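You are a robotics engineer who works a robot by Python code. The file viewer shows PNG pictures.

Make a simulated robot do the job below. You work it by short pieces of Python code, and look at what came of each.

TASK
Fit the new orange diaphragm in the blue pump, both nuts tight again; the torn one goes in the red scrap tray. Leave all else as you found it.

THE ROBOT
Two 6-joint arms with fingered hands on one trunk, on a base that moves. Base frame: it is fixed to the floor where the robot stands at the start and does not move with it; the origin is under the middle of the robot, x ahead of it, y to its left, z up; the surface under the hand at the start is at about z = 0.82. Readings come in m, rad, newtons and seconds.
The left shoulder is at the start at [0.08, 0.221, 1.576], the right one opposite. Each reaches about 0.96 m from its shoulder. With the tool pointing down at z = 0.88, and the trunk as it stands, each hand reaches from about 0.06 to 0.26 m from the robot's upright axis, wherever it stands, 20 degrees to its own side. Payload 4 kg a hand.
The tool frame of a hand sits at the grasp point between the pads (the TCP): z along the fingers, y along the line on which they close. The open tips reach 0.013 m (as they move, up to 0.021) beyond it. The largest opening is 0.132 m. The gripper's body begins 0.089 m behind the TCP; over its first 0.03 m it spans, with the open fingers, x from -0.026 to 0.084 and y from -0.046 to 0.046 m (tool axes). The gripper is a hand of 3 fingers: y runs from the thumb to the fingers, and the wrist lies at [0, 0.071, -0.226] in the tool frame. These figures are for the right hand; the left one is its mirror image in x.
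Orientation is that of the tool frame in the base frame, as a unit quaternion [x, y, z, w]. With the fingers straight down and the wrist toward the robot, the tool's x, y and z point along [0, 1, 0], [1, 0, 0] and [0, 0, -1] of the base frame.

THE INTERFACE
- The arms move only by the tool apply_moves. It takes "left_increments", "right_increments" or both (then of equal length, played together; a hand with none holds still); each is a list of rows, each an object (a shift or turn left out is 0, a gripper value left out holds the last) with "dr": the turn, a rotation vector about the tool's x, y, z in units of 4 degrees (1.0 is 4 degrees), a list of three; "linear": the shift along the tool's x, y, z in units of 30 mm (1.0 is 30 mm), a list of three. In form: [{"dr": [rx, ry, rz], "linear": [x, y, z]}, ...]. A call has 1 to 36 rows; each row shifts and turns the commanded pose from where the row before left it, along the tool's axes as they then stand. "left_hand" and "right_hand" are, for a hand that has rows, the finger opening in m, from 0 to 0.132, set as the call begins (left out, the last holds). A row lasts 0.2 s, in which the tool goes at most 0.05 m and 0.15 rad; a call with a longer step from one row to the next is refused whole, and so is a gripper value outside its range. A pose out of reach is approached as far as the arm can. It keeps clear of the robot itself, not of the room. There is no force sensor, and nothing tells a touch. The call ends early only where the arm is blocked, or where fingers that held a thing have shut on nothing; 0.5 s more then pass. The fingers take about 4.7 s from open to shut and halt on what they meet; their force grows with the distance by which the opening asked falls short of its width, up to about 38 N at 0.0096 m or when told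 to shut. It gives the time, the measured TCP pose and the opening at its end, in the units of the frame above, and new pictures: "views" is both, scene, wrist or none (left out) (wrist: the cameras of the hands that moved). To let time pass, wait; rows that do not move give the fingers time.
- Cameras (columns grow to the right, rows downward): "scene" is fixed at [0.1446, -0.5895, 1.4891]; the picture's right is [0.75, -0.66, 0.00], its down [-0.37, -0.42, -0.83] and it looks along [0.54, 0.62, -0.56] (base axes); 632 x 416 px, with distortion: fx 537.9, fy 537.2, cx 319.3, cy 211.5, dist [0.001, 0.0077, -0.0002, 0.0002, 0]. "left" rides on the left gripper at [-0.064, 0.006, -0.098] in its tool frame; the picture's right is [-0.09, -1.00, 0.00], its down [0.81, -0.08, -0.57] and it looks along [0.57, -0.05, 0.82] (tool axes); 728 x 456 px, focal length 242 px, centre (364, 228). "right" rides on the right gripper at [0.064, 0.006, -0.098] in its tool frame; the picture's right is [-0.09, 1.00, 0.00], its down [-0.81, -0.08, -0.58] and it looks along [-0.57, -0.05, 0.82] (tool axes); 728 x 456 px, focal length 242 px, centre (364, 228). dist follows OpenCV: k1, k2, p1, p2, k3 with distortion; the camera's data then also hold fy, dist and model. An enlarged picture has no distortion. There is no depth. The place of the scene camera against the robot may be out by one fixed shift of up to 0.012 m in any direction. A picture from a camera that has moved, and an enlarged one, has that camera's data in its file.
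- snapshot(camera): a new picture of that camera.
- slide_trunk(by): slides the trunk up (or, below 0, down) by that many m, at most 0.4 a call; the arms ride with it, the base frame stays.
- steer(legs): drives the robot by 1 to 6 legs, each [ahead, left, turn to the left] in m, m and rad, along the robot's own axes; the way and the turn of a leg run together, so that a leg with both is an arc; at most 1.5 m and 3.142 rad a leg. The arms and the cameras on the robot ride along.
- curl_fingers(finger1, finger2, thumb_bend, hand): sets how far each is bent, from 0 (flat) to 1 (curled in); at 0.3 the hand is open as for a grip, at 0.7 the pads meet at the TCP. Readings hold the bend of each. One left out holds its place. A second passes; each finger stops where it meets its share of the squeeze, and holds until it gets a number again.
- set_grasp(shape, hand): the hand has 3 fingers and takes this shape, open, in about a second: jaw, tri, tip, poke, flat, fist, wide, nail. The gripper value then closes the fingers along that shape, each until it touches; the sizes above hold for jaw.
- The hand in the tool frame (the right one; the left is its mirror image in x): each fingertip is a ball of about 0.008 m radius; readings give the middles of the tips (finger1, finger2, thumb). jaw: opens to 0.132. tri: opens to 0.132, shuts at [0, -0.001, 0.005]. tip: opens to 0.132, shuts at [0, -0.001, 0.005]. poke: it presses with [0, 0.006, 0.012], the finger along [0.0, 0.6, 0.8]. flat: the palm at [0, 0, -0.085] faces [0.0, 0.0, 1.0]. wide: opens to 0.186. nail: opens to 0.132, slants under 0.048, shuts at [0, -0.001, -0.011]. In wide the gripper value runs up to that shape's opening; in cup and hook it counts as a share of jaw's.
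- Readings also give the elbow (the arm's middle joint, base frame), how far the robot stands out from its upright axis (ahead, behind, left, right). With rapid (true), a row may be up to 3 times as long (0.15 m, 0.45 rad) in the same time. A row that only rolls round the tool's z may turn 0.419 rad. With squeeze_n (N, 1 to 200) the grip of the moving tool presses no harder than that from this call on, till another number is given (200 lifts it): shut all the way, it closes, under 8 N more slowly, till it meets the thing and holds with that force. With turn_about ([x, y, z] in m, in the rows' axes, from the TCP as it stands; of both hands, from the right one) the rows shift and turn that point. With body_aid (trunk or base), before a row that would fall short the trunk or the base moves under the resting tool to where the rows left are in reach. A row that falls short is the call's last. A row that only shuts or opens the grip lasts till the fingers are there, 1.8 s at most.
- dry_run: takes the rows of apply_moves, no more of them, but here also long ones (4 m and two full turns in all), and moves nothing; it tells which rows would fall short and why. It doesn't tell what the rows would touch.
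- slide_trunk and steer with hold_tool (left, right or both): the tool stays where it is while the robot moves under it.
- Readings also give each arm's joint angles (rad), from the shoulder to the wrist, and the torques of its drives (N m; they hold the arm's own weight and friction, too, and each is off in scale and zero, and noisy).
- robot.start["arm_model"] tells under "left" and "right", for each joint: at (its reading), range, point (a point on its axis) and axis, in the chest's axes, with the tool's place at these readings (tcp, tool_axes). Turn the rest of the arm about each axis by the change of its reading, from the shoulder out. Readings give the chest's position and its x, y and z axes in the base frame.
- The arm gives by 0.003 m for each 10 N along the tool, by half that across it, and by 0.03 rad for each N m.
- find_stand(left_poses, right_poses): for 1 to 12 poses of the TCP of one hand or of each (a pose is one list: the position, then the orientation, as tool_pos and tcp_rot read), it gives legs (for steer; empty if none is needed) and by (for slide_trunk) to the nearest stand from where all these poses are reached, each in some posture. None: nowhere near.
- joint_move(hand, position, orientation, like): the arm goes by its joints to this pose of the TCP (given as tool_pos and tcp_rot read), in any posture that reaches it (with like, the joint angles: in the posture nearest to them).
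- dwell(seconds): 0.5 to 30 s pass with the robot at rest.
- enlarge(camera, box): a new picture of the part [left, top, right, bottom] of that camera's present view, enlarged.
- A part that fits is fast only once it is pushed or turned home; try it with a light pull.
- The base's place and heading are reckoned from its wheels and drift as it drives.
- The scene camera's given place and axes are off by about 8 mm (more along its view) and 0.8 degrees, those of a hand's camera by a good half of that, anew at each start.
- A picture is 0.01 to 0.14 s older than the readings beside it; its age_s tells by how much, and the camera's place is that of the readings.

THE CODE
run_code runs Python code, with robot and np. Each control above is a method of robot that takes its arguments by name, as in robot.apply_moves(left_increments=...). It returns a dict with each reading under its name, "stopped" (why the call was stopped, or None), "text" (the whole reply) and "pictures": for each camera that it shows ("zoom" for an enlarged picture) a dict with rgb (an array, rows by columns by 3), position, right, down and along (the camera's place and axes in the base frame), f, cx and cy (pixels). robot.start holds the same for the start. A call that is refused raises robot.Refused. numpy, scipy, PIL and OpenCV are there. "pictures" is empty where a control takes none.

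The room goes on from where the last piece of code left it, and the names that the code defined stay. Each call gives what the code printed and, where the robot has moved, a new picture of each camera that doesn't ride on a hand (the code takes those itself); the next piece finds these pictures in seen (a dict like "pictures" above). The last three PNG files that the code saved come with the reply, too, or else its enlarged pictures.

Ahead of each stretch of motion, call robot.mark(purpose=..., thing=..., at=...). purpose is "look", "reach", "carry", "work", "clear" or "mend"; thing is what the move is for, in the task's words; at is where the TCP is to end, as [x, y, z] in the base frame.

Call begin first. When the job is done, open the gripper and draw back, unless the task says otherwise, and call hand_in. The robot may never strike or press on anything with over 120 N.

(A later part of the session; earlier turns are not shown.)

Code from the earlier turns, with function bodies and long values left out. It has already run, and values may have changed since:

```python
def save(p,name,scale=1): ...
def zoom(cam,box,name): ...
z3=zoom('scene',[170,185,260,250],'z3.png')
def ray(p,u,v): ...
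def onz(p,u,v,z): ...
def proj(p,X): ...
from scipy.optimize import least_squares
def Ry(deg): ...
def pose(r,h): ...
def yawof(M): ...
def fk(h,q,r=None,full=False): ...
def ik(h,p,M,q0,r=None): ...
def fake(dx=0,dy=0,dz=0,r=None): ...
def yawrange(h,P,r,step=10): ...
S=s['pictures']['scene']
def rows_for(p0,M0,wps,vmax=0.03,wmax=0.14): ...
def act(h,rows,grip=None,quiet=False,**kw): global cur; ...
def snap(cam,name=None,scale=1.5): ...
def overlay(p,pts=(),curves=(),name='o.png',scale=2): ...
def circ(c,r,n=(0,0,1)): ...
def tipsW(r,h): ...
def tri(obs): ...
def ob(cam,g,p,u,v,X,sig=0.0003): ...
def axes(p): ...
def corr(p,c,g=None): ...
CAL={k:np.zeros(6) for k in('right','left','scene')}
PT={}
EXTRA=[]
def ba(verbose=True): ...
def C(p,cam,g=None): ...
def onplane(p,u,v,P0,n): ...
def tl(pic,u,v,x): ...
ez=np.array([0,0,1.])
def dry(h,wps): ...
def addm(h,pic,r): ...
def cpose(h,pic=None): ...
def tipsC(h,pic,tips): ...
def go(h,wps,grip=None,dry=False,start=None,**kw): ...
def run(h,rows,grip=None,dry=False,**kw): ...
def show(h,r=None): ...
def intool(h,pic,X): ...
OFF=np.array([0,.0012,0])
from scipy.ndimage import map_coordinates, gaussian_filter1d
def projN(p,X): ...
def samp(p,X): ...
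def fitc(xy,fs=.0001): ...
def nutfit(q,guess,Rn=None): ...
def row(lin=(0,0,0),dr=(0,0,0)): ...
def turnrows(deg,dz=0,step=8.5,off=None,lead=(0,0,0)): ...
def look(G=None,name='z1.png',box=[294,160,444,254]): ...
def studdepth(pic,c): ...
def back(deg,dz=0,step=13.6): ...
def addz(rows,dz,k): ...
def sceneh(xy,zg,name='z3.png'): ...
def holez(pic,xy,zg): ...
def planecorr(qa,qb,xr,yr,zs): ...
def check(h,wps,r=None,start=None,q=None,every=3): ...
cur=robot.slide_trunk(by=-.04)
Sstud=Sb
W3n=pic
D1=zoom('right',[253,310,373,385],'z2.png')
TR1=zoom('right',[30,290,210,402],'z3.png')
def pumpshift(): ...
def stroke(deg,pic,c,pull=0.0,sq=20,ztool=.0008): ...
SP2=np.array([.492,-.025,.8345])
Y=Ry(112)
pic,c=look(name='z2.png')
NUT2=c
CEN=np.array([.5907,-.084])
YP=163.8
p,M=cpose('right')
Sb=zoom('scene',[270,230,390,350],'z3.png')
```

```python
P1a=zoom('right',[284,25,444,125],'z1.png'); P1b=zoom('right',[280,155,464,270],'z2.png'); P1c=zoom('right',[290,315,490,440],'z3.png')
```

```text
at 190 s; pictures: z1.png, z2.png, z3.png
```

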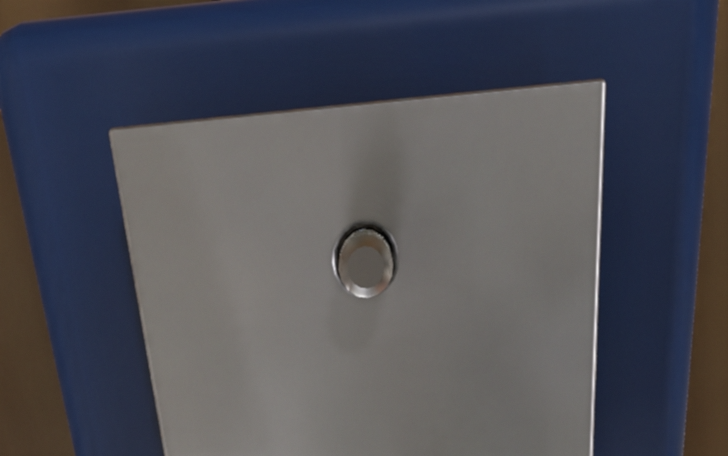

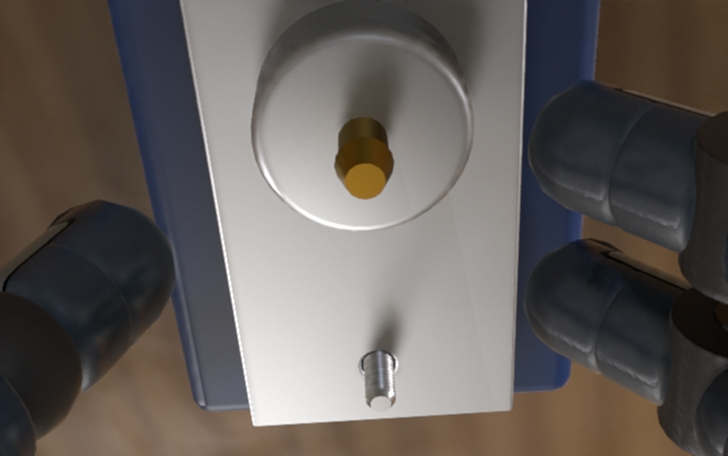

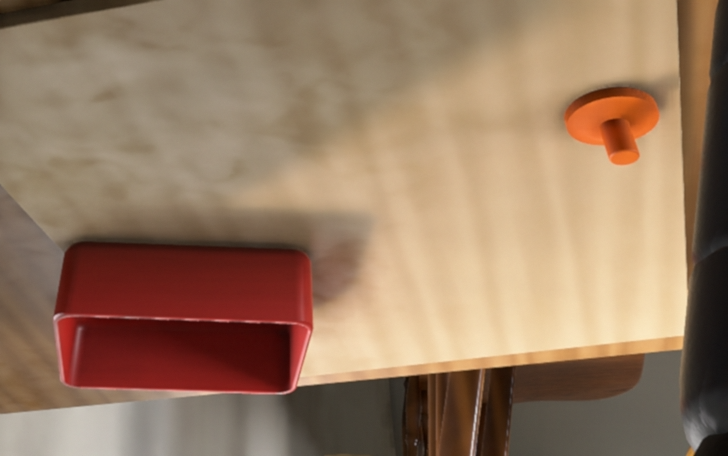

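```python
for p_,u,v,n in [(P1a,366,267,'s1'),(P1b,381,403.5,'s2'),(P1b,365.5,181,'nip'),(P1a,110,130,'cFR'),(P1a,605,81,'cNR'),(P1b,253,426,'cFL'),(P1b,511,410,'cNL'),(P1c,624,157,'dia'),(P1c,55,316,'tFR'),(P1c,311,326,'tNR'),(P1c,293,392,'tNL'),(P1c,62,385,'tFL')]: ob('right','P1',p_,u,v,n,.0015 if n[0]=='t' else .0003)
for p_,u,v,n in [(W3n,368,266.5,'n2'),(W3n,138,177,'cFL'),(W3n,446,393,'cNL'),(D1,352,289,'dia'),(TR1,132,172,'tFR'),(TR1,582,330,'tNR'),(TR1,463,409,'tNL'),(TR1,52,278,'tFL')]: ob('right','W3',p_,u,v,n,.0015 if n[0]=='t' else .0003)
for p_,u,v,n in [(z3,278.5,174.5,'dia'),(Sstud,385,342.5,'s1'),(S,507/2,332/2,'tNR'),(S,611/2,318/2,'tFR'),(S,594/2,283/2,'tFL'),(S,495/2,297/2,'tNL')]: ob('scene',None,p_,u,v,n,.002 if n[0]=='t' else .0004)
EXTRA.append(lambda P:list((P['s1']-P['n1']+[0,0,.002])/.0002)+list((P['s2']-P['n2']+[0,0,.002])/.0002))
ob('scene',None,Sb,77.5,267,NUT2,.001)
ba()
q=C(P1b,'right'); X=onz(q,365.5,181,PT['nip'][2]); print('nip now',X,intool('right',P1b,X))
for u,v,pp in ((366,267,P1a),(381,403.5,P1b)): print(intool('right',pp,onz(C(pp,'right'),u,v,PT['s1'][2])))
D=PT['dia']; cv=[circ(D,.006),circ(D-.014*ez,.006),circ(D-.014*ez,.018),circ(D-.018*ez,.018)]
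overlay(C(z3,'scene'),[D],cv,'o1.png',1.5); overlay(C(D1,'right','W3'),[D],cv,'o2.png',1.5)
```

```text
right [-0.0038 -0.0005 -0.0036  0.0043  0.0059  0.0026] +- [0.0004 0.0004 0.0005]
left [-0. -0.  0. -0.  0.  0.] +- [0.003 0.003 0.003]
scene [-0.0079  0.0006 -0.0087 -0.0089 -0.0026  0.0015] +- [0.0035 0.0037 0.0034]
cFL [ 0.6372 -0.0219  0.8879] +- [0.0004 0.0006 0.0007]
cFR [ 0.5958 -0.1612  0.8877] +- [0.0003 0.0003 0.0007]
cNL [ 0.5844 -0.0062  0.8879] +- [0.0004 0.0006 0.0007]
cNR [ 0.5426 -0.1454  0.8878] +- [0.0004 0.0004 0.0007]
dia [0.5665 0.2589 0.8486] +- [0.0012 0.002  0.0013]
n1 [ 0.5734 -0.1392  0.9018] +- [0.0003 0.0003 0.0006]
n2 [ 0.6061 -0.0279  0.9017] +- [0.0004 0.0006 0.0006]
nip [ 0.5899 -0.0836  0.9156] +- [0.0003 0.0004 0.0006]
s1 [ 0.5734 -0.1392  0.8997] +- [0.0003 0.0003 0.0006]
s2 [ 0.6062 -0.028   0.8997] +- [0.0004 0.0006 0.0007]
tFL [0.8895 0.3627 0.8634] +- [0.0067 0.0102 0.0043]
tFR [0.8489 0.2803 0.8641] +- [0.0066 0.0099 0.0049]
tNL [0.7758 0.4164 0.8642] +- [0.0035 0.0079 0.0032]
tNR [0.7347 0.3336 0.8645] +- [0.0029 0.0069 0.0032]
rms 0.94 big [(np.int64(0), 'right', None, 'tip', 2.6), (np.int64(28), 'right', 'A2', 'n2', 3.2)]
nip now [ 0.5903 -0.0847  0.9156] [-0.0012  0.0019  0.0243]
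[0.0565 0.0025 0.0402]
[-0.059   0.0014  0.0401]
at 190 s; pictures: o1.png, o2.png
```

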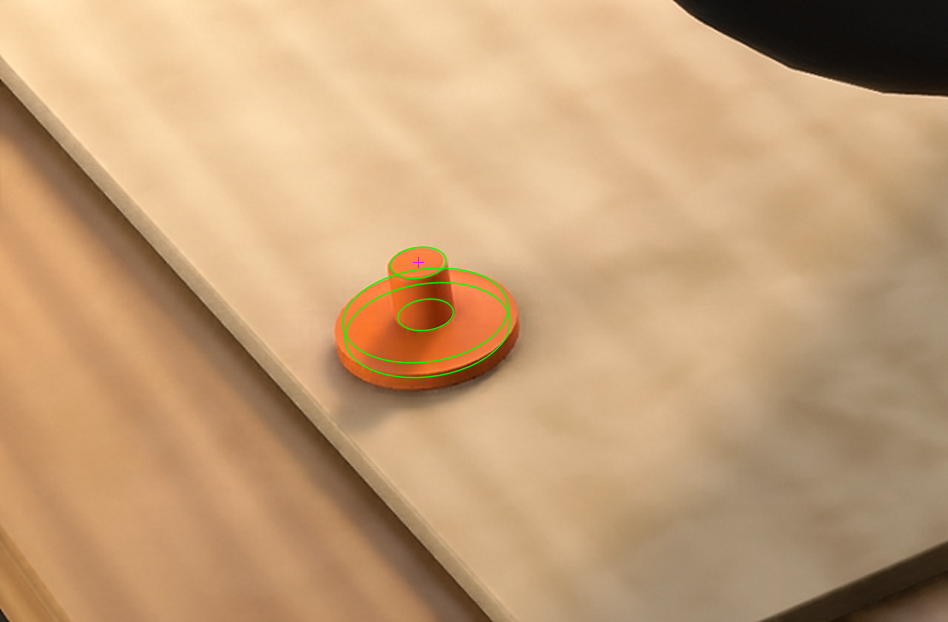

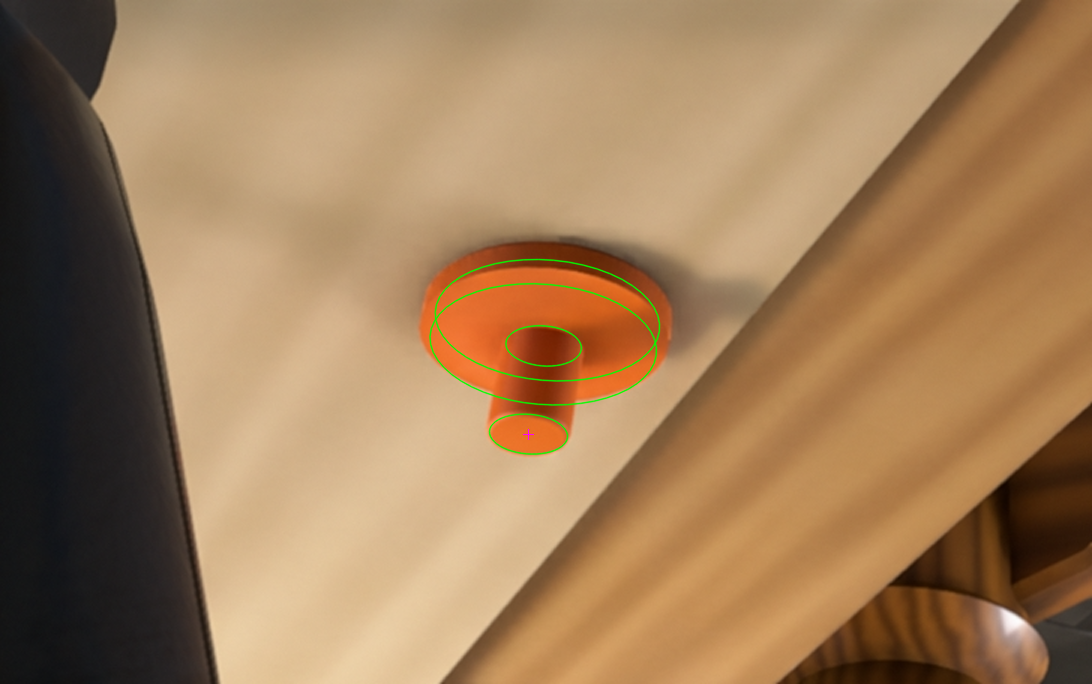

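```python
run('right',[row([-.0005,.0004,.012])]*2+[row([0,0,.009]),row([0,0,.0035])])
P2a=zoom('right',[284,15,444,115],'z1.png'); P2b=zoom('right',[274,175,474,300],'z2.png')
```

```text
t 191.2 right [ 0.5921 -0.0841  0.9025] yaw 163.8 z-axis [ 0.005 -0.004 -1.   ] w 0.0461 q [-0.202, 0.122, 0.0, 1.445, -0.379, -0.955, -2.534] chestz 1.5366 stop None
    tips [[0.0124, 0.0306, 0.0051], [-0.0116, 0.0308, 0.0051], [0.0011, -0.0315, 0.0041]] tq [1.5, 9.66, -1.63, 7.37, -0.74, 0.48, 0.2]
at 191 s; pictures: scene, z1.png, z2.png
```

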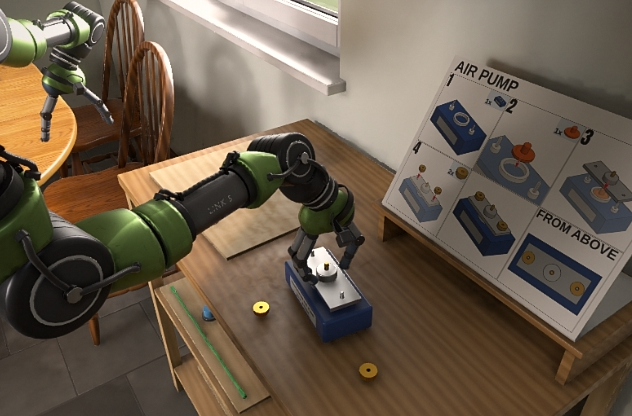

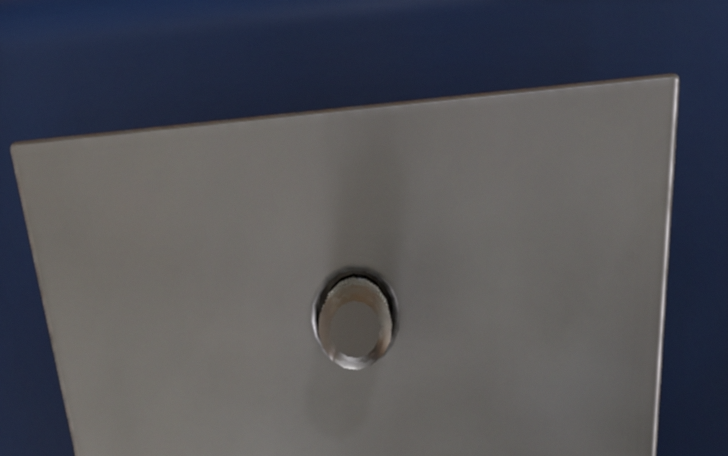

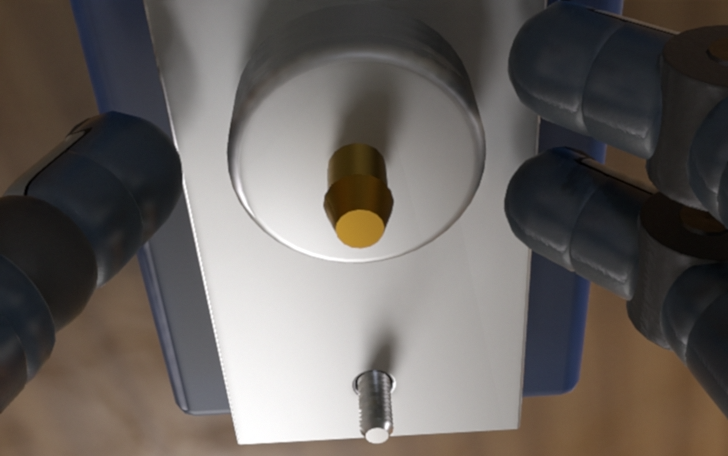

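```python
def pnp(h,obs):
    """tool pose in the pump's frame (= fitted base frame) from image points of known world points"""
    def f(x): return np.r_[np.concatenate([(proj(corr(p_,CAL[h],x),X if not isinstance(X,str) else PT[X])-[u,v])/p_['f']*.12/.0001 for p_,u,v,X in obs]),x[:3]/.002,x[3:]/.003]
    s=least_squares(f,np.zeros(6),x_scale=.001); p,M=cpose(h,corr(obs[0][0],s.x))
    print('pnp',p,'yaw %.2f'%yawof(M),M[:,2],'rms %.2f'%np.sqrt(np.mean(s.fun[:-6]**2))); return p,M
p,M=pnp('right',[(P2a,353,329,'s1'),(P2a,11,146,'cFR'),(P2a,678,75,'cNR'),(P2b,360,228.5,'nip'),(P2b,377,436,'s2'),(P2b,238,444,'cFL'),(P2b,519,428,'cNL')])
t=M.T@(PT['nip']-.014*ez-p); print(t)
lead=t-[0,.001,.0003]
run('right',[row(lead),row(),row(),row(),row()],grip=0.0,squeeze_n=25)
P3a=zoom('right',[284,15,444,115],'z1.png'); P3b=zoom('right',[274,185,474,310],'z2.png'); P3=snap('right'); P3r=cur
P3s=zoom('scene',[278,235,383,304],'z3.png')
```

```text
pnp [ 0.5908 -0.0838  0.9027] yaw 163.89 [ 0.0058 -0.0034 -1.    ] rms 1.03
[0.0001 0.001  0.0011]
t 193.4 right [ 0.5925 -0.0834  0.9018] yaw 163.9 z-axis [ 0.001 -0.003 -1.   ] w 0.0313 q [-0.202, 0.129, 0.0, 1.436, -0.375, -0.958, -2.538] chestz 1.5366 stop None
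    tips [[0.0113, 0.023, 0.0048], [-0.0116, 0.0231, 0.0037], [-0.0002, -0.0214, 0.0031]] tq [1.64, 10.05, -2.11, 6.61, -0.53, 0.38, 0.19]
at 193 s; pictures: scene, z1.png, z2.png, z3.png
```

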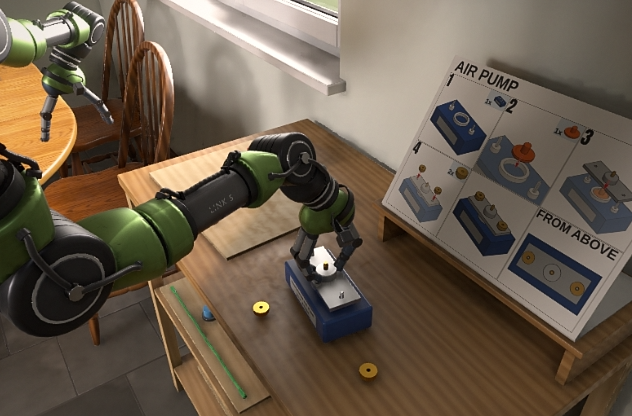

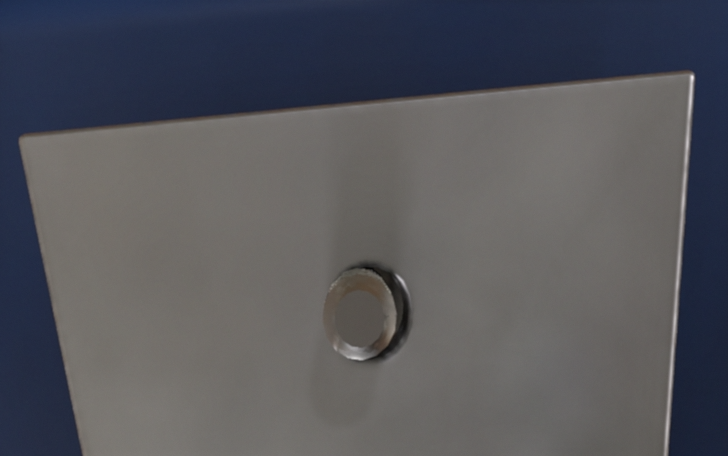

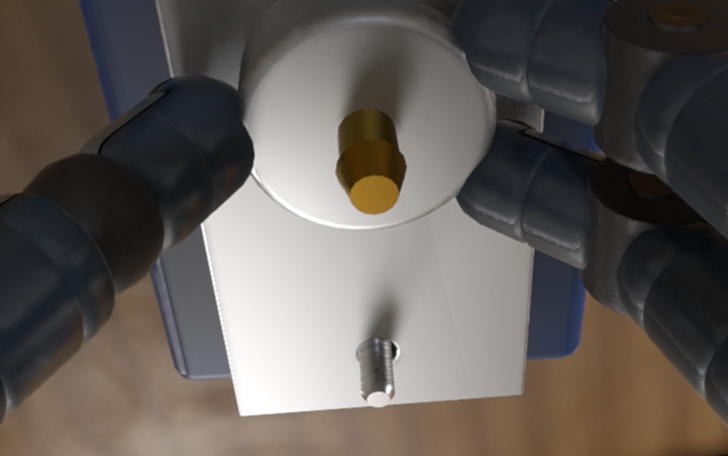

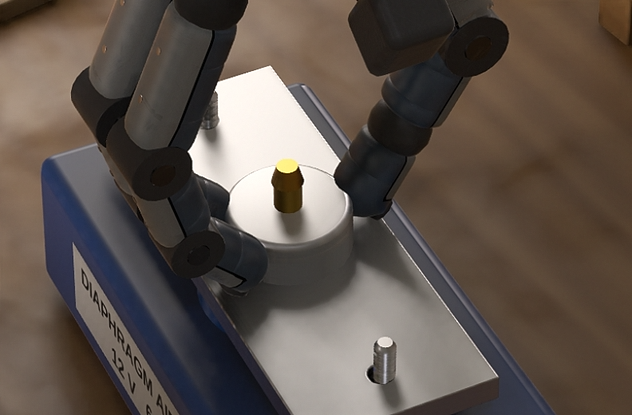

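```python
robot.mark(purpose='carry',thing='pump cover (lift off and hold aside)',at=[.60,-.30,.94])
run('right',[row([0,-.0008,-.002])]+[row([0,0,-.003])]*4+[row([0,0,-.005])]*2)
P4a=zoom('right',[284,15,444,115],'z1.png'); P4b=zoom('right',[274,185,474,310],'z2.png'); P4=snap('right'); P4r=cur
P4s=zoom('scene',[270,225,390,330],'z3.png')
```

```text
t 195.3 right [ 0.592  -0.0836  0.9251] yaw 163.9 z-axis [ 0.001 -0.003 -1.   ] w 0.0315 q [-0.201, 0.12, 0.0, 1.515, -0.361, -1.021, -2.567] chestz 1.5366 stop None
    tips [[0.0113, 0.023, 0.0048], [-0.0116, 0.0231, 0.0037], [-0.0002, -0.0214, 0.0031]] tq [1.66, 11.76, -1.77, 8.79, -0.67, 0.3, 0.15]
at 195 s; pictures: scene, z1.png, z2.png, z3.png
```

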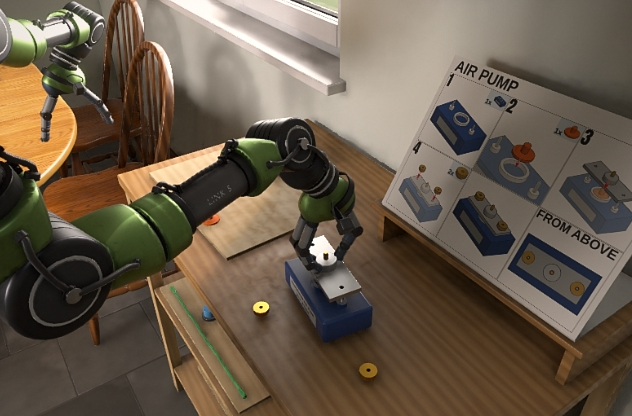

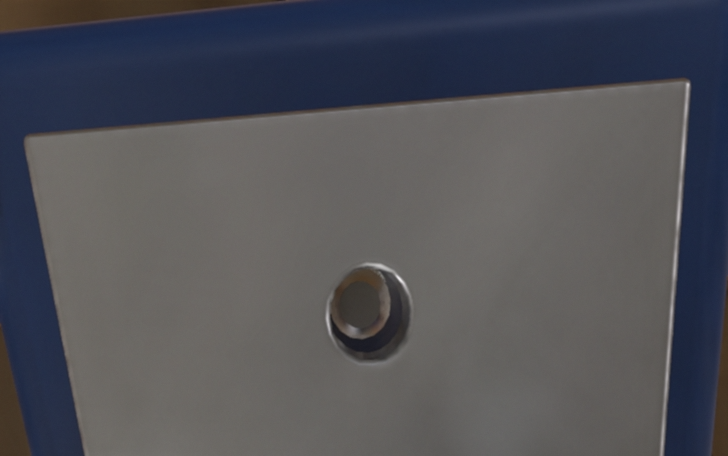

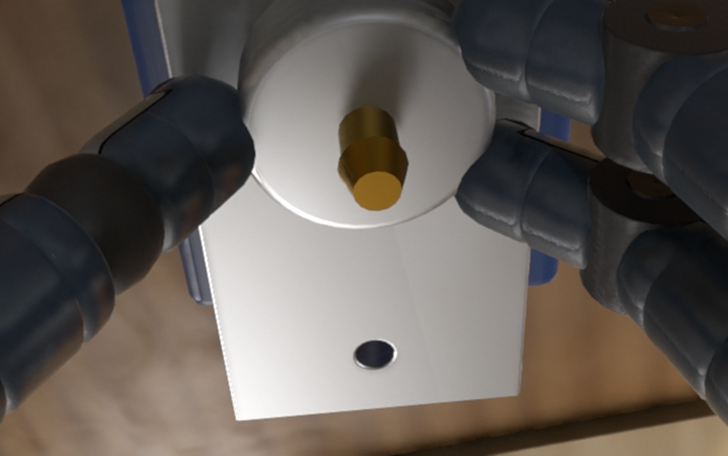

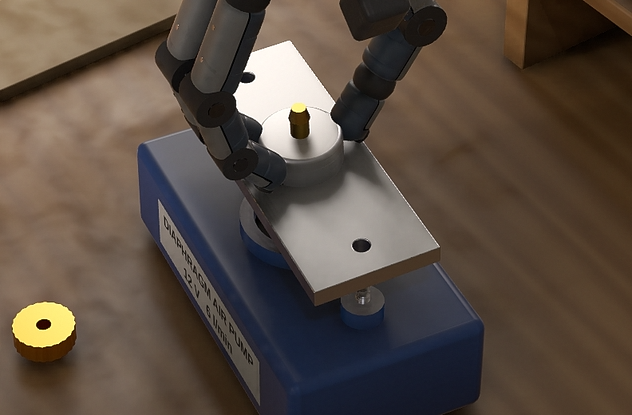

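```python
def both(lw,rw,lg=None,rg=None,dry=False,**kw):
    global cur
    L=rows_for(*cpose('left'),lw) if lw and not isinstance(lw[0],dict) else list(lw)
    Rr=rows_for(*cpose('right'),rw) if rw and not isinstance(rw[0],dict) else list(rw)
    n=max(len(L),len(Rr)); L+= [row()]*(n-len(L)); Rr+=[row()]*(n-len(Rr))
    t=robot.dry_run(left_increments=L,right_increments=Rr)['text']
    if dry or 'short' in t:
        print('DRY',n,t)
        if dry: return
        raise RuntimeError('not in reach')
    a={}
    if lg is not None: a['left_hand']=lg
    if rg is not None: a['right_hand']=rg
    cur=robot.apply_moves(left_increments=L,right_increments=Rr,**a,**kw); show('left');show('right')
CEN=(PT['s1']+PT['s2'])[:2]/2; YL=145
print(cpose('left')[0])
lw=[([.54,.62,.933],Ry(8),.045),([.605,.52,.933],Ry(30),.045),([.62,.36,.945],Ry(62),.045),([.605,.12,.955],Ry(112),.04),([.592,-.04,.945],Ry(140),.035),(np.r_[CEN,.935],Ry(YL),.018)]
check('left',lw)
p,M=cpose('right')
rw=[(p+[0,0,.012],M,.008),([.59,-.14,.942],Ry(160),.02),([.59,-.25,.935],Ry(154),.025),([.59,-.275,.93],Ry(154),.013)]
check('right',rw)
robot.mark(purpose='reach',thing='torn diaphragm',at=[.59,-.084,.895])
both(lw,rw,lg=0.028)
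L1=snap('left','z1.png',1.5); L1z=zoom('left',[264,110,464,235],'z2.png')
Sb=zoom('scene',[270,230,390,350],'z3.png')
```

```text
[0.4648 0.6652 0.933 ]
rows 24 min [-0.67  0.29  0.    0.21 -0.39 -2.   -0.61] max [ 0.64  0.92  0.    1.37  0.7  -0.81  3.21] err 0.0054 j6 worst row 7 elbow worst row 4
rows 12 min [-0.2   0.1   0.    1.5  -0.36 -1.05 -2.86] max [ 0.22  0.14  0.    1.57 -0.18 -0.96 -2.57] err 0.0000 j6 worst row 5 elbow worst row 12
DRY 24 left hand would fall short: row 5, 7, 8, 9, 10, 11, 12, 13, 14, 15, 16, 17, 18, 19, 20, 21, 22, 23, 24 (row 5: the arm is stretched; short by 0.01 m and 0.035 rad; no clear posture reaches the last pose from here; it does with the base 0.0 m ahead and -0.1 to the left; it does with the tool turned by [-0.524, -0.087, 0.0] rad about the base axes; with body_aid the robot looks for a place from which the rows are in reach)
left fingertips at the last pose, as now bent (base frame): [[0.534, -0.033, 0.931], [0.52, -0.052, 0.931], [0.649, -0.128, 0.932]]
right fingertips at the last pose, as now bent (base frame): [[0.566, -0.275, 0.926], [0.577, -0.253, 0.927], [0.611, -0.283, 0.928]]
Traceback (most recent call last):
  File "code47", line 24, in <module>
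    both(lw,rw,lg=0.028)
    ~~~~^^^^^^^^^^^^^^^^
  File "code47", line 11, in both
    raise RuntimeError('not in reach')
RuntimeError: not in reach
at 195 s; pictures: scene
```

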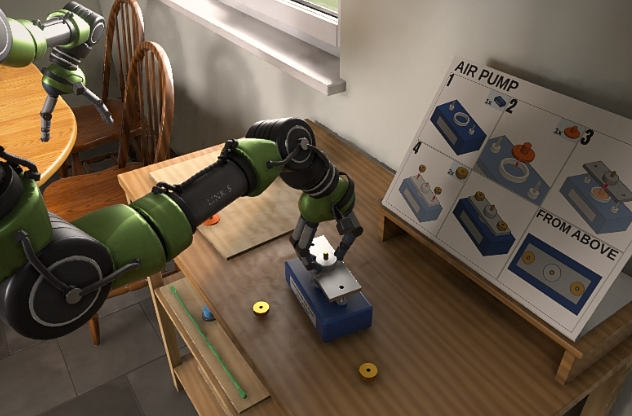

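```python
YL=114
def pol(az,d,z): return [.103+d*np.cos(np.radians(az)),.292+d*np.sin(np.radians(az)),z]
for d in (.53,.54,.55):
    lw=[(pol(36,d-.008,.933),Ry(10),.046),(pol(26.5,d,.931),Ry(25),.047),(pol(17,d-.003,.931),Ry(41),.047),(pol(3,.535,.94),Ry(65),.046),(pol(-17,.55,.95),Ry(96),.048),([.592,-.04,.945],Ry(110),.04),(np.r_[CEN,.935],Ry(YL),.018)]
    check('left',lw)
```

```text
rows 21 min [-0.6   0.4   0.    0.55 -0.38 -2.02 -0.61] max [ 0.64  0.75  0.    1.19  0.7  -0.91  2.42] err 0.0000 j6 worst row 3 elbow worst row 4
rows 21 min [-0.6   0.4   0.    0.34 -0.38 -1.98 -0.6 ] max [ 0.64  0.85  0.    1.19  0.7  -0.91  2.42] err 0.0000 j6 worst row 1 elbow worst row 4
rows 22 min [-0.6   0.4   0.    0.21 -0.41 -1.97 -0.65] max [ 0.66  0.92  0.    1.19  0.7  -0.91  2.42] err 0.0055 j6 worst row 1 elbow worst row 6
at 195 s; pictures: none, as the robot has not moved
```

```python
d=.538
lw=[(pol(36,d-.006,.931),Ry(10),.047),(pol(26.5,d,.931),Ry(25),.047),(pol(17,d-.003,.931),Ry(41),.047),(pol(3,.535,.94),Ry(65),.046),(pol(-17,.55,.95),Ry(96),.048),([.592,-.04,.945],Ry(110),.04),(np.r_[CEN,.935],Ry(YL),.018)]
both(lw,rw,lg=0.028)
L1=snap('left','z1.png',1.5); L1z=zoom('left',[264,110,464,235],'z2.png')
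Sb=zoom('scene',[270,230,390,350],'z3.png')
```

```text
t 200.7 left [ 0.5882 -0.0857  0.9356] yaw 113.9 z-axis [-0.003  0.006 -1.   ] w 0.0268 q [-0.602, 0.497, 0.0, 1.007, 0.431, -0.932, 2.429] chestz 1.5362 stop None
    tips [[-0.012, 0.022, 0.005], [0.0124, 0.0223, 0.005], [0.0, -0.0229, 0.0038]] tq [0.51, 19.94, -0.56, 8.88, 0.09, 0.28, 0.04]
t 200.7 right [ 0.592  -0.274   0.9293] yaw 154.1 z-axis [ 0.004 -0.002 -1.   ] w 0.0314 q [0.215, 0.133, 0.0, 1.515, -0.188, -0.965, -2.852] chestz 1.5362 stop None
    tips [[0.0123, 0.0219, 0.0048], [-0.0117, 0.0225, 0.0032], [-0.0002, -0.0214, 0.0031]] tq [0.73, 10.76, -1.6, 8.38, -0.64, 0.56, 0.18]
at 201 s; pictures: scene, z1.png, z2.png, z3.png
```

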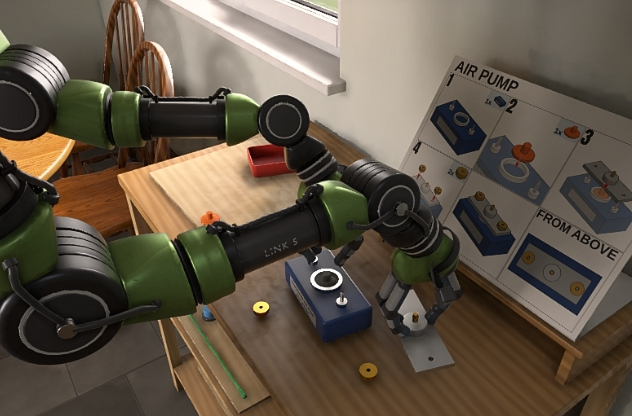

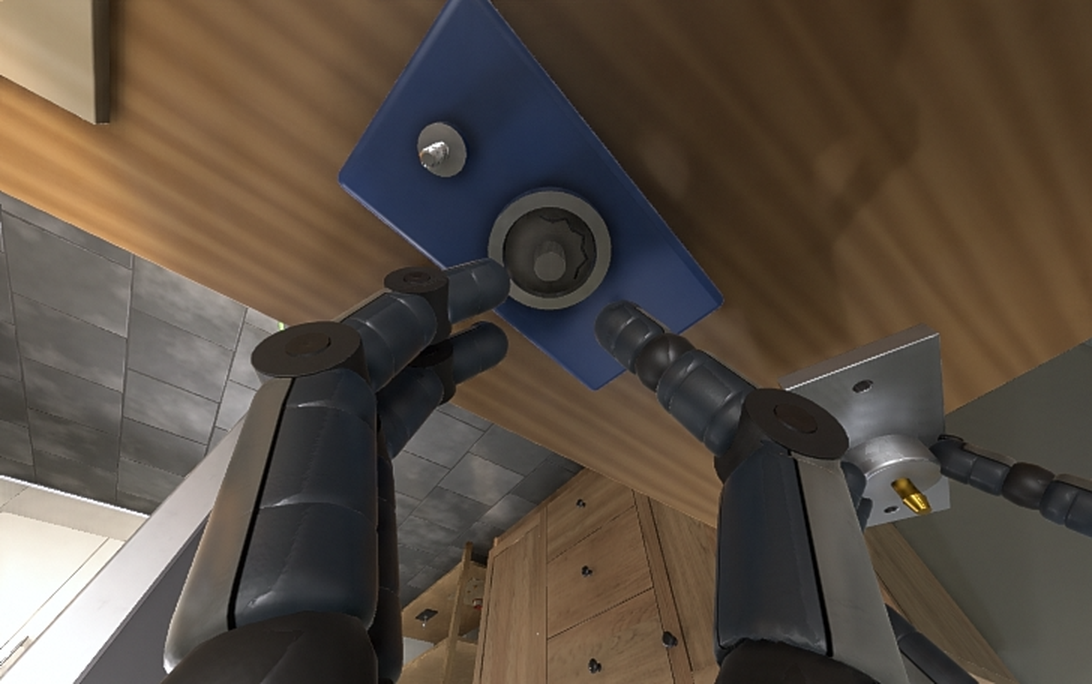

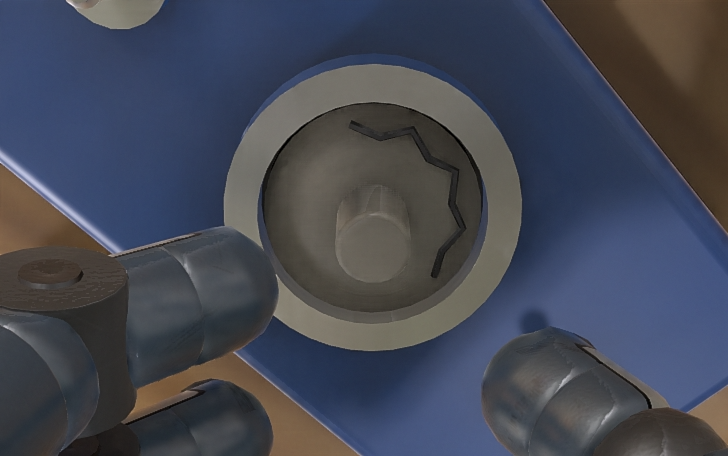

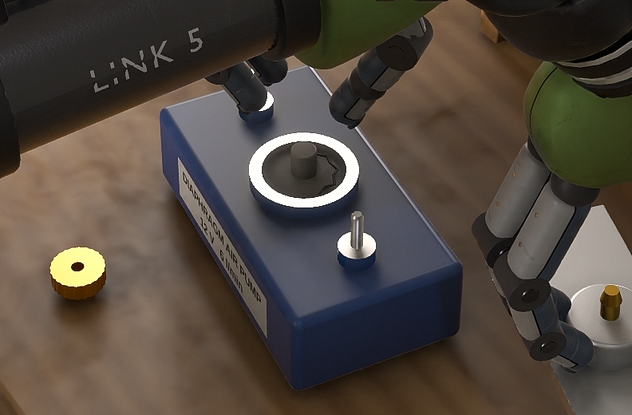

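```python
L1t=zoom('left',[270,150,470,275],'a.jpg'); save(L1t,'z1.png',1.5); L1r=cur
L1s=zoom('left',[215,70,425,201],'a.jpg'); save(L1s,'z2.png',1.5)
S5=zoom('scene',[275,245,380,314],'a.jpg'); save(S5,'z3.png',1.5)
R5=zoom('right',[270,240,430,340],'a.jpg')
```

```text
at 201 s; pictures: z1.png, z2.png, z3.png
```

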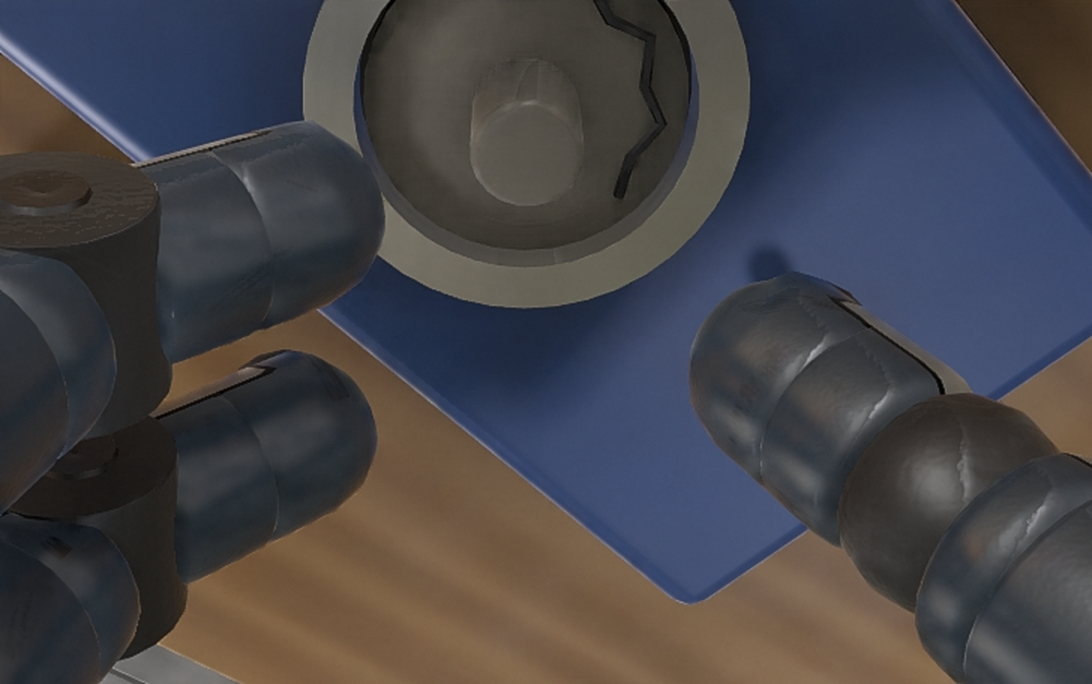

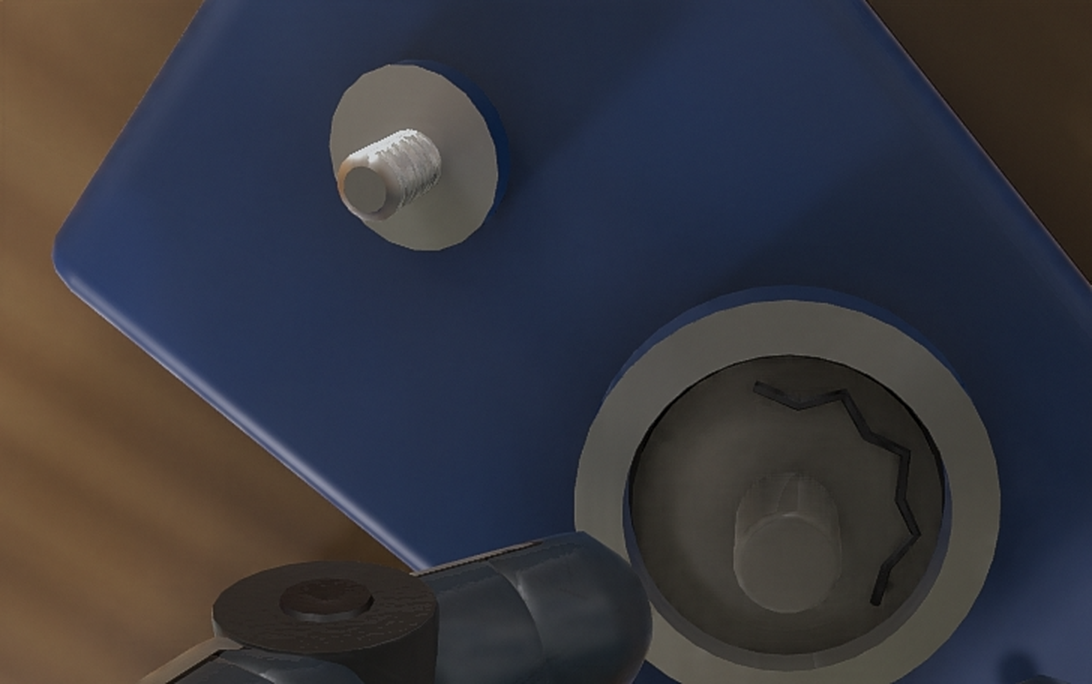

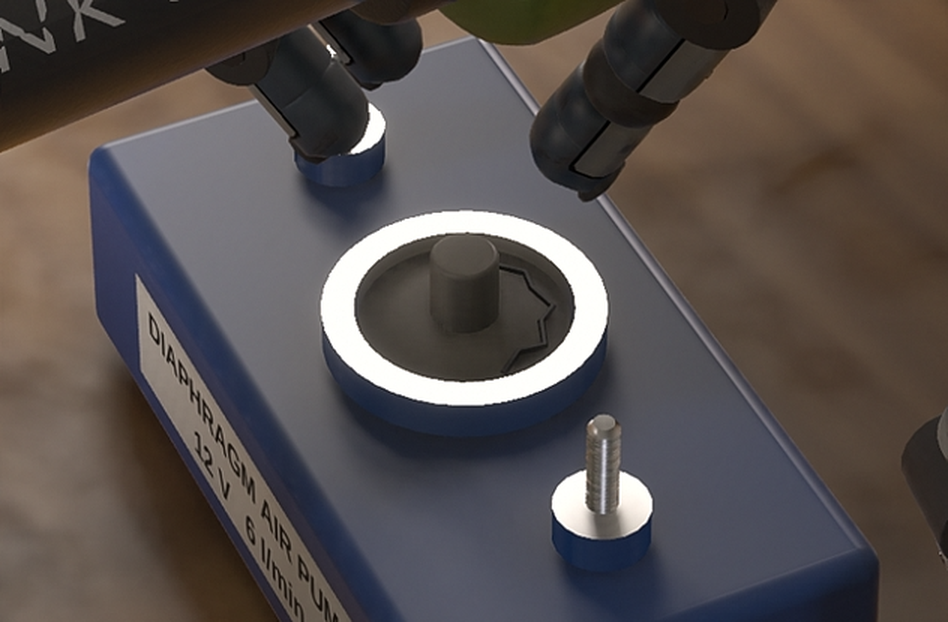

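```python
save(R5,'z1.png',1.5)
c0=np.r_[CEN,0]
cv=[circ(c0+.8818*ez,.027),circ(c0+.8818*ez,.021),circ(c0+.8738*ez,.027),circ(c0+.8935*ez,.0064),circ(np.r_[PT['s1'][:2],.8818],.009)]
overlay(C(S5,'scene'),[PT['s1']],cv,'z2.png',1.5)
```

```text
at 201 s; pictures: z1.png, z2.png
```

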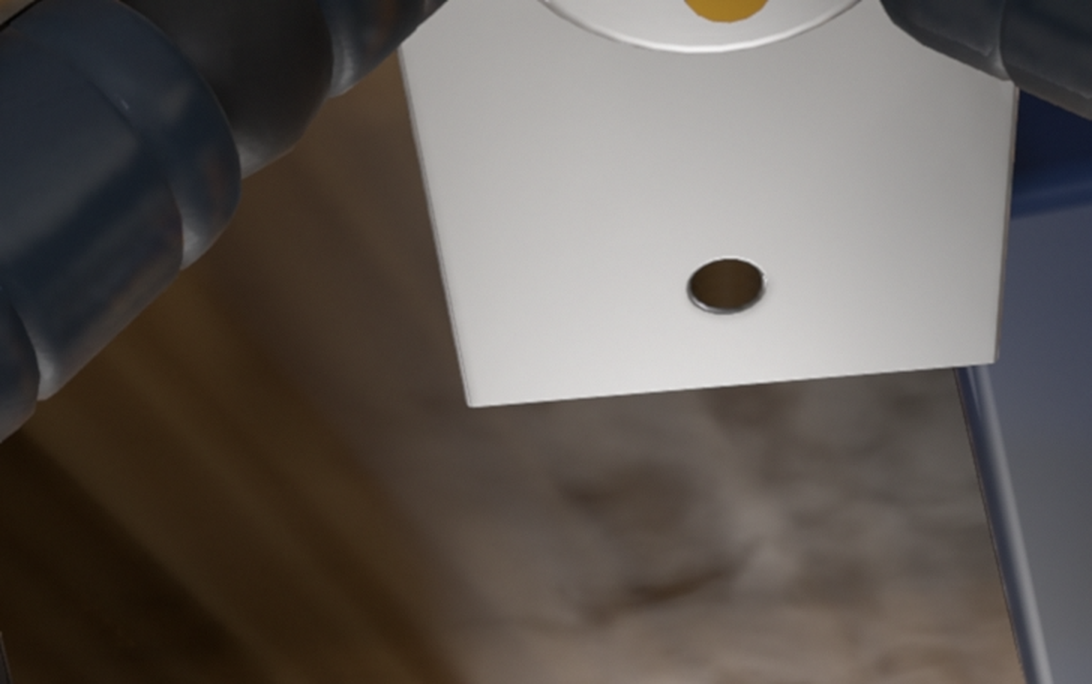

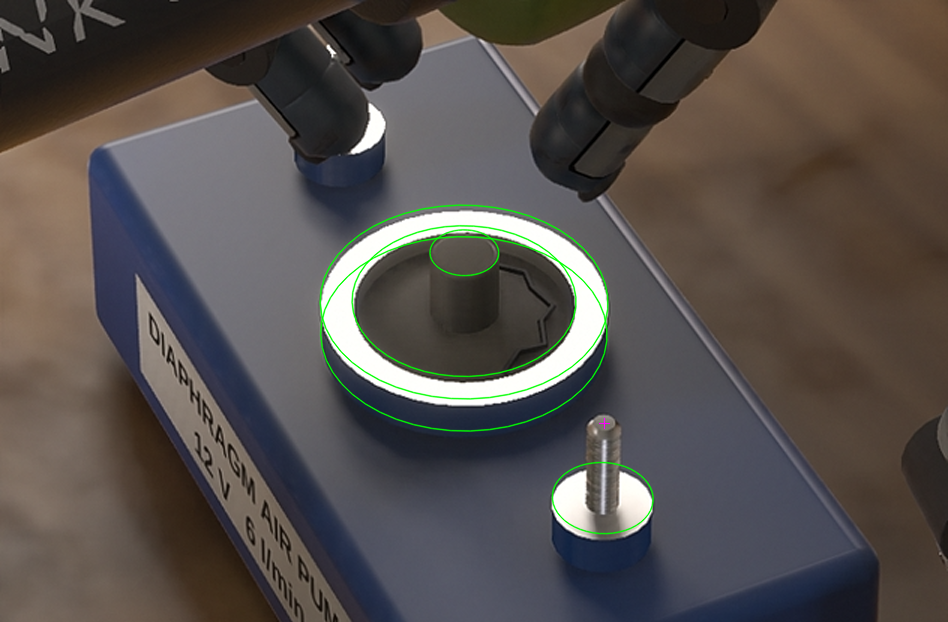

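```python
def circfit(q,c,r,w=.002,ang=None,chan=None,sign=0,it=3):
    c=np.array(c,float); a=c-q['position']; a0=np.arctan2(a[1],a[0])
    th=a0+np.radians(np.arange(0,360,2) if ang is None else np.array(ang)); D=np.c_[np.cos(th),np.sin(th),0*th]
    for k in range(it):
        rr=np.arange(r-w,r+w,.00002); I=samp(q,c+D[:,None]*rr[None,:,None])
        if chan is None: g=np.linalg.norm(gaussian_filter1d(I,5,axis=1,order=1),axis=-1)
        else: g=sign*gaussian_filter1d(I@np.array(chan),5,axis=1,order=1)
        e=rr[np.argmax(g,1)]; xy=c[:2]+D[:,:2]*e[:,None]; f=fitc(xy,.00005)
        res=np.hypot(*(xy-f[:2]).T)-f[2]; ok=abs(res)<.0002
        if ok.sum()>10: f=fitc(xy[ok],.00005)
        c[:2]=f[:2]; r=f[2]; w=max(.0006,w/2)
    return c,r,round(ok.mean(),2)
q=C(S5,'scene'); c,r_,ok=circfit(q,np.r_[CEN,.8803],.027,chan=[1,1,1],sign=-1); print(c,r_,ok); print(circfit(q,c,.0208,chan=[1,1,1],sign=1))
ob('scene',None,S5,*proj(q,c),'ring',.0003)
c,r_,ok=circfit(q,np.r_[PT['s1'][:2],.8803],.009,chan=[1,1,1],sign=-1,ang=range(40,320,4)); print('boss',c,r_,ok)
ob('scene',None,S5,464/1.5,255/1.5,'old',.0004)
q=L1z; c,r_,ok=circfit(q,onz(q,373,213,.8803),.027,chan=[1,1,-1],sign=-1); print(c,r_,ok)
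ob('left','L1',L1z,*proj(q,c),'ring',.0002); RINGL=(c,r_)
q=L1s; c,r_,ok=circfit(q,onz(q,414/1.5,158/1.5,.8803),.009,chan=[1,1,-1],sign=-1); print(c,r_,ok)
ob('left','L1',L1s,*proj(q,c),'b2',.0002)
ob('left','L1',L1s,365/1.5,189/1.5,'s2',.0002); ob('left','L1',L1t,526/1.5,154/1.5,'old',.0003)
twl=tipsC('left',L1t,[[-.012,.0219,.0051],[.012,.0219,.0051],[0,-.0229,.0038]])
for t,(u,v) in zip(twl,[(289,214),(293,434),(778,358)]): ob('left',None,L1t,u/1.5,v/1.5,t,.0005)
EXTRA.append(lambda P:list(((P['s1']+P['s2'])/2-P['ring'])[:2]/.0002)+list((P['b2']-P['s2'])[:2]/.0002)+[(P['b2'][2]-P['ring'][2])/.0003])
ba()
q=C(L1z,'left'); c,r_,ok=circfit(q,PT['ring'],.027,chan=[1,1,-1],sign=-1); print(c,r_,ok,intool('left',L1z,c))
X=onz(C(L1t,'left'),526/1.5,154/1.5,PT['old'][2]); print('stem',X,intool('left',L1t,X))
overlay(q,[X],[circ(c,.027),circ(c,.0207),circ(X,.0064),circ(X-.016*ez,.020)]+[circ(t,.008,t-q['position']) for t in twl],'o1.png',1.5)
```

```text
[ 0.5897 -0.0839  0.8803] 0.026998598200748947 0.97
(array([ 0.5897, -0.0839,  0.8803]), np.float64(0.02080238182652319), np.float64(0.99))
boss [ 0.5732 -0.1393  0.8803] 0.009000320608391881 1.0
[ 0.5912 -0.0854  0.8803] 0.02703667274697812 0.92
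[ 0.6075 -0.0297  0.8803] 0.009006157673043892 0.94
right [-0.0038 -0.0005 -0.0038  0.0039  0.0057  0.0026] +- [0.0004 0.0004 0.0005]
left [-0.0013  0.0009 -0.0002  0.0006 -0.0023  0.0034] +- [0.0007 0.0007 0.0009]
scene [-0.0078  0.0007 -0.0084 -0.0087 -0.0026  0.0017] +- [0.0033 0.0037 0.0033]
b2 [ 0.6063 -0.0282  0.8805] +- [0.0004 0.0005 0.0007]
cFL [ 0.6372 -0.022   0.8881] +- [0.0004 0.0005 0.0007]
cFR [ 0.5958 -0.1613  0.8879] +- [0.0003 0.0003 0.0006]
cNL [ 0.5844 -0.0064  0.8881] +- [0.0004 0.0006 0.0006]
cNR [ 0.5427 -0.1455  0.8881] +- [0.0004 0.0003 0.0006]
dia [0.5666 0.2586 0.8489] +- [0.0011 0.0019 0.0013]
n1 [ 0.5734 -0.1393  0.902 ] +- [0.0003 0.0003 0.0006]
n2 [ 0.6061 -0.0281  0.9019] +- [0.0004 0.0005 0.0006]
nip [ 0.5899 -0.0837  0.9158] +- [0.0003 0.0004 0.0006]
old [ 0.5899 -0.0838  0.893 ] +- [0.0004 0.0004 0.0007]
ring [ 0.5898 -0.0838  0.8805] +- [0.0003 0.0004 0.0007]
s1 [ 0.5734 -0.1393  0.9   ] +- [0.0003 0.0003 0.0006]
s2 [ 0.6063 -0.0281  0.8999] +- [0.0004 0.0005 0.0006]
tFL [0.8893 0.3622 0.8638] +- [0.0066 0.0102 0.0043]
tFR [0.8487 0.2798 0.8645] +- [0.0065 0.0098 0.0048]
tNL [0.7758 0.4159 0.8646] +- [0.0034 0.0079 0.0032]
tNR [0.7348 0.3333 0.8649] +- [0.0029 0.0069 0.0032]
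rms 0.94 big [(np.int64(0), 'right', None, 'tip', 2.6), (np.int64(28), 'right', 'A2', 'n2', 3.2)]
[ 0.5898 -0.0843  0.8805] 0.02710699771606988 0.9 [-0.002   0.0003  0.055 ]
stem [ 0.59   -0.0842  0.893 ] [-0.0022  0.0004  0.0426]
at 201 s; pictures: o1.png
```

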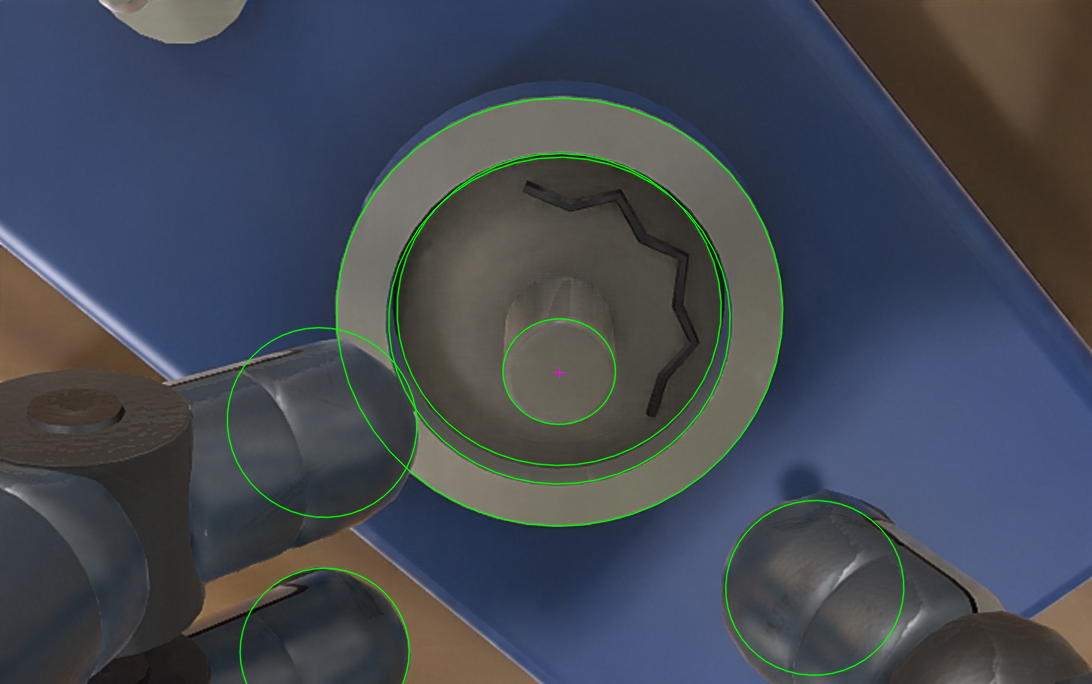

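```python
DOFF=np.array([0,.0028,0])
t=intool('left',L1t,X); d=t-DOFF-[0,0,.0018]
run('left',[row([d[0]/2,d[1]/2,.014])]*2+[row([0,0,.009]),row([0,0,d[2]-.037])],grip=0.019)
def lookL(name='z1.png',box=[274,140,454,253]):
    pic=zoom('left',box,'a.jpg'); save(pic,name,1.5); return pic
def ringL(pic,ang=None):
    q=C(pic,'left'); c,r_,ok=circfit(q,PT['ring'],.027,w=.004,chan=[1,1,-1.6],sign=-1,ang=ang,it=4); c=q['position']+(c-q['position'])*.027/r_
    print('ring',c,'r %.5f'%r_,ok,'tool',intool('left',pic,c)); return c
L2=lookL(); c=ringL(L2,list(range(-40,40,2))+list(range(130,230,2)))
overlay(C(L2,'left'),[],[circ(c,.027),circ(c+.0125*ez,.0063)],'z1.png',1.5)
Sb=zoom('scene',[275,235,380,304],'z3.png')
```

```text
t 201.9 left [ 0.5926 -0.0878  0.8954] yaw 114.0 z-axis [-0.002  0.005 -1.   ] w 0.0186 q [-0.6, 0.559, 0.0, 0.782, 0.494, -0.787, 2.334] chestz 1.5362 stop None
    tips [[-0.012, 0.0171, 0.006], [0.012, 0.016, 0.0046], [0.0002, -0.018, 0.0044]] tq [0.45, 21.69, -0.66, 8.21, 0.19, 0.42, -0.05]
ring [ 0.5912 -0.0847  0.8819] r 0.02733 0.93 tool [0.     0.0033 0.0135]
at 202 s; pictures: scene, z1.png, z3.png
```

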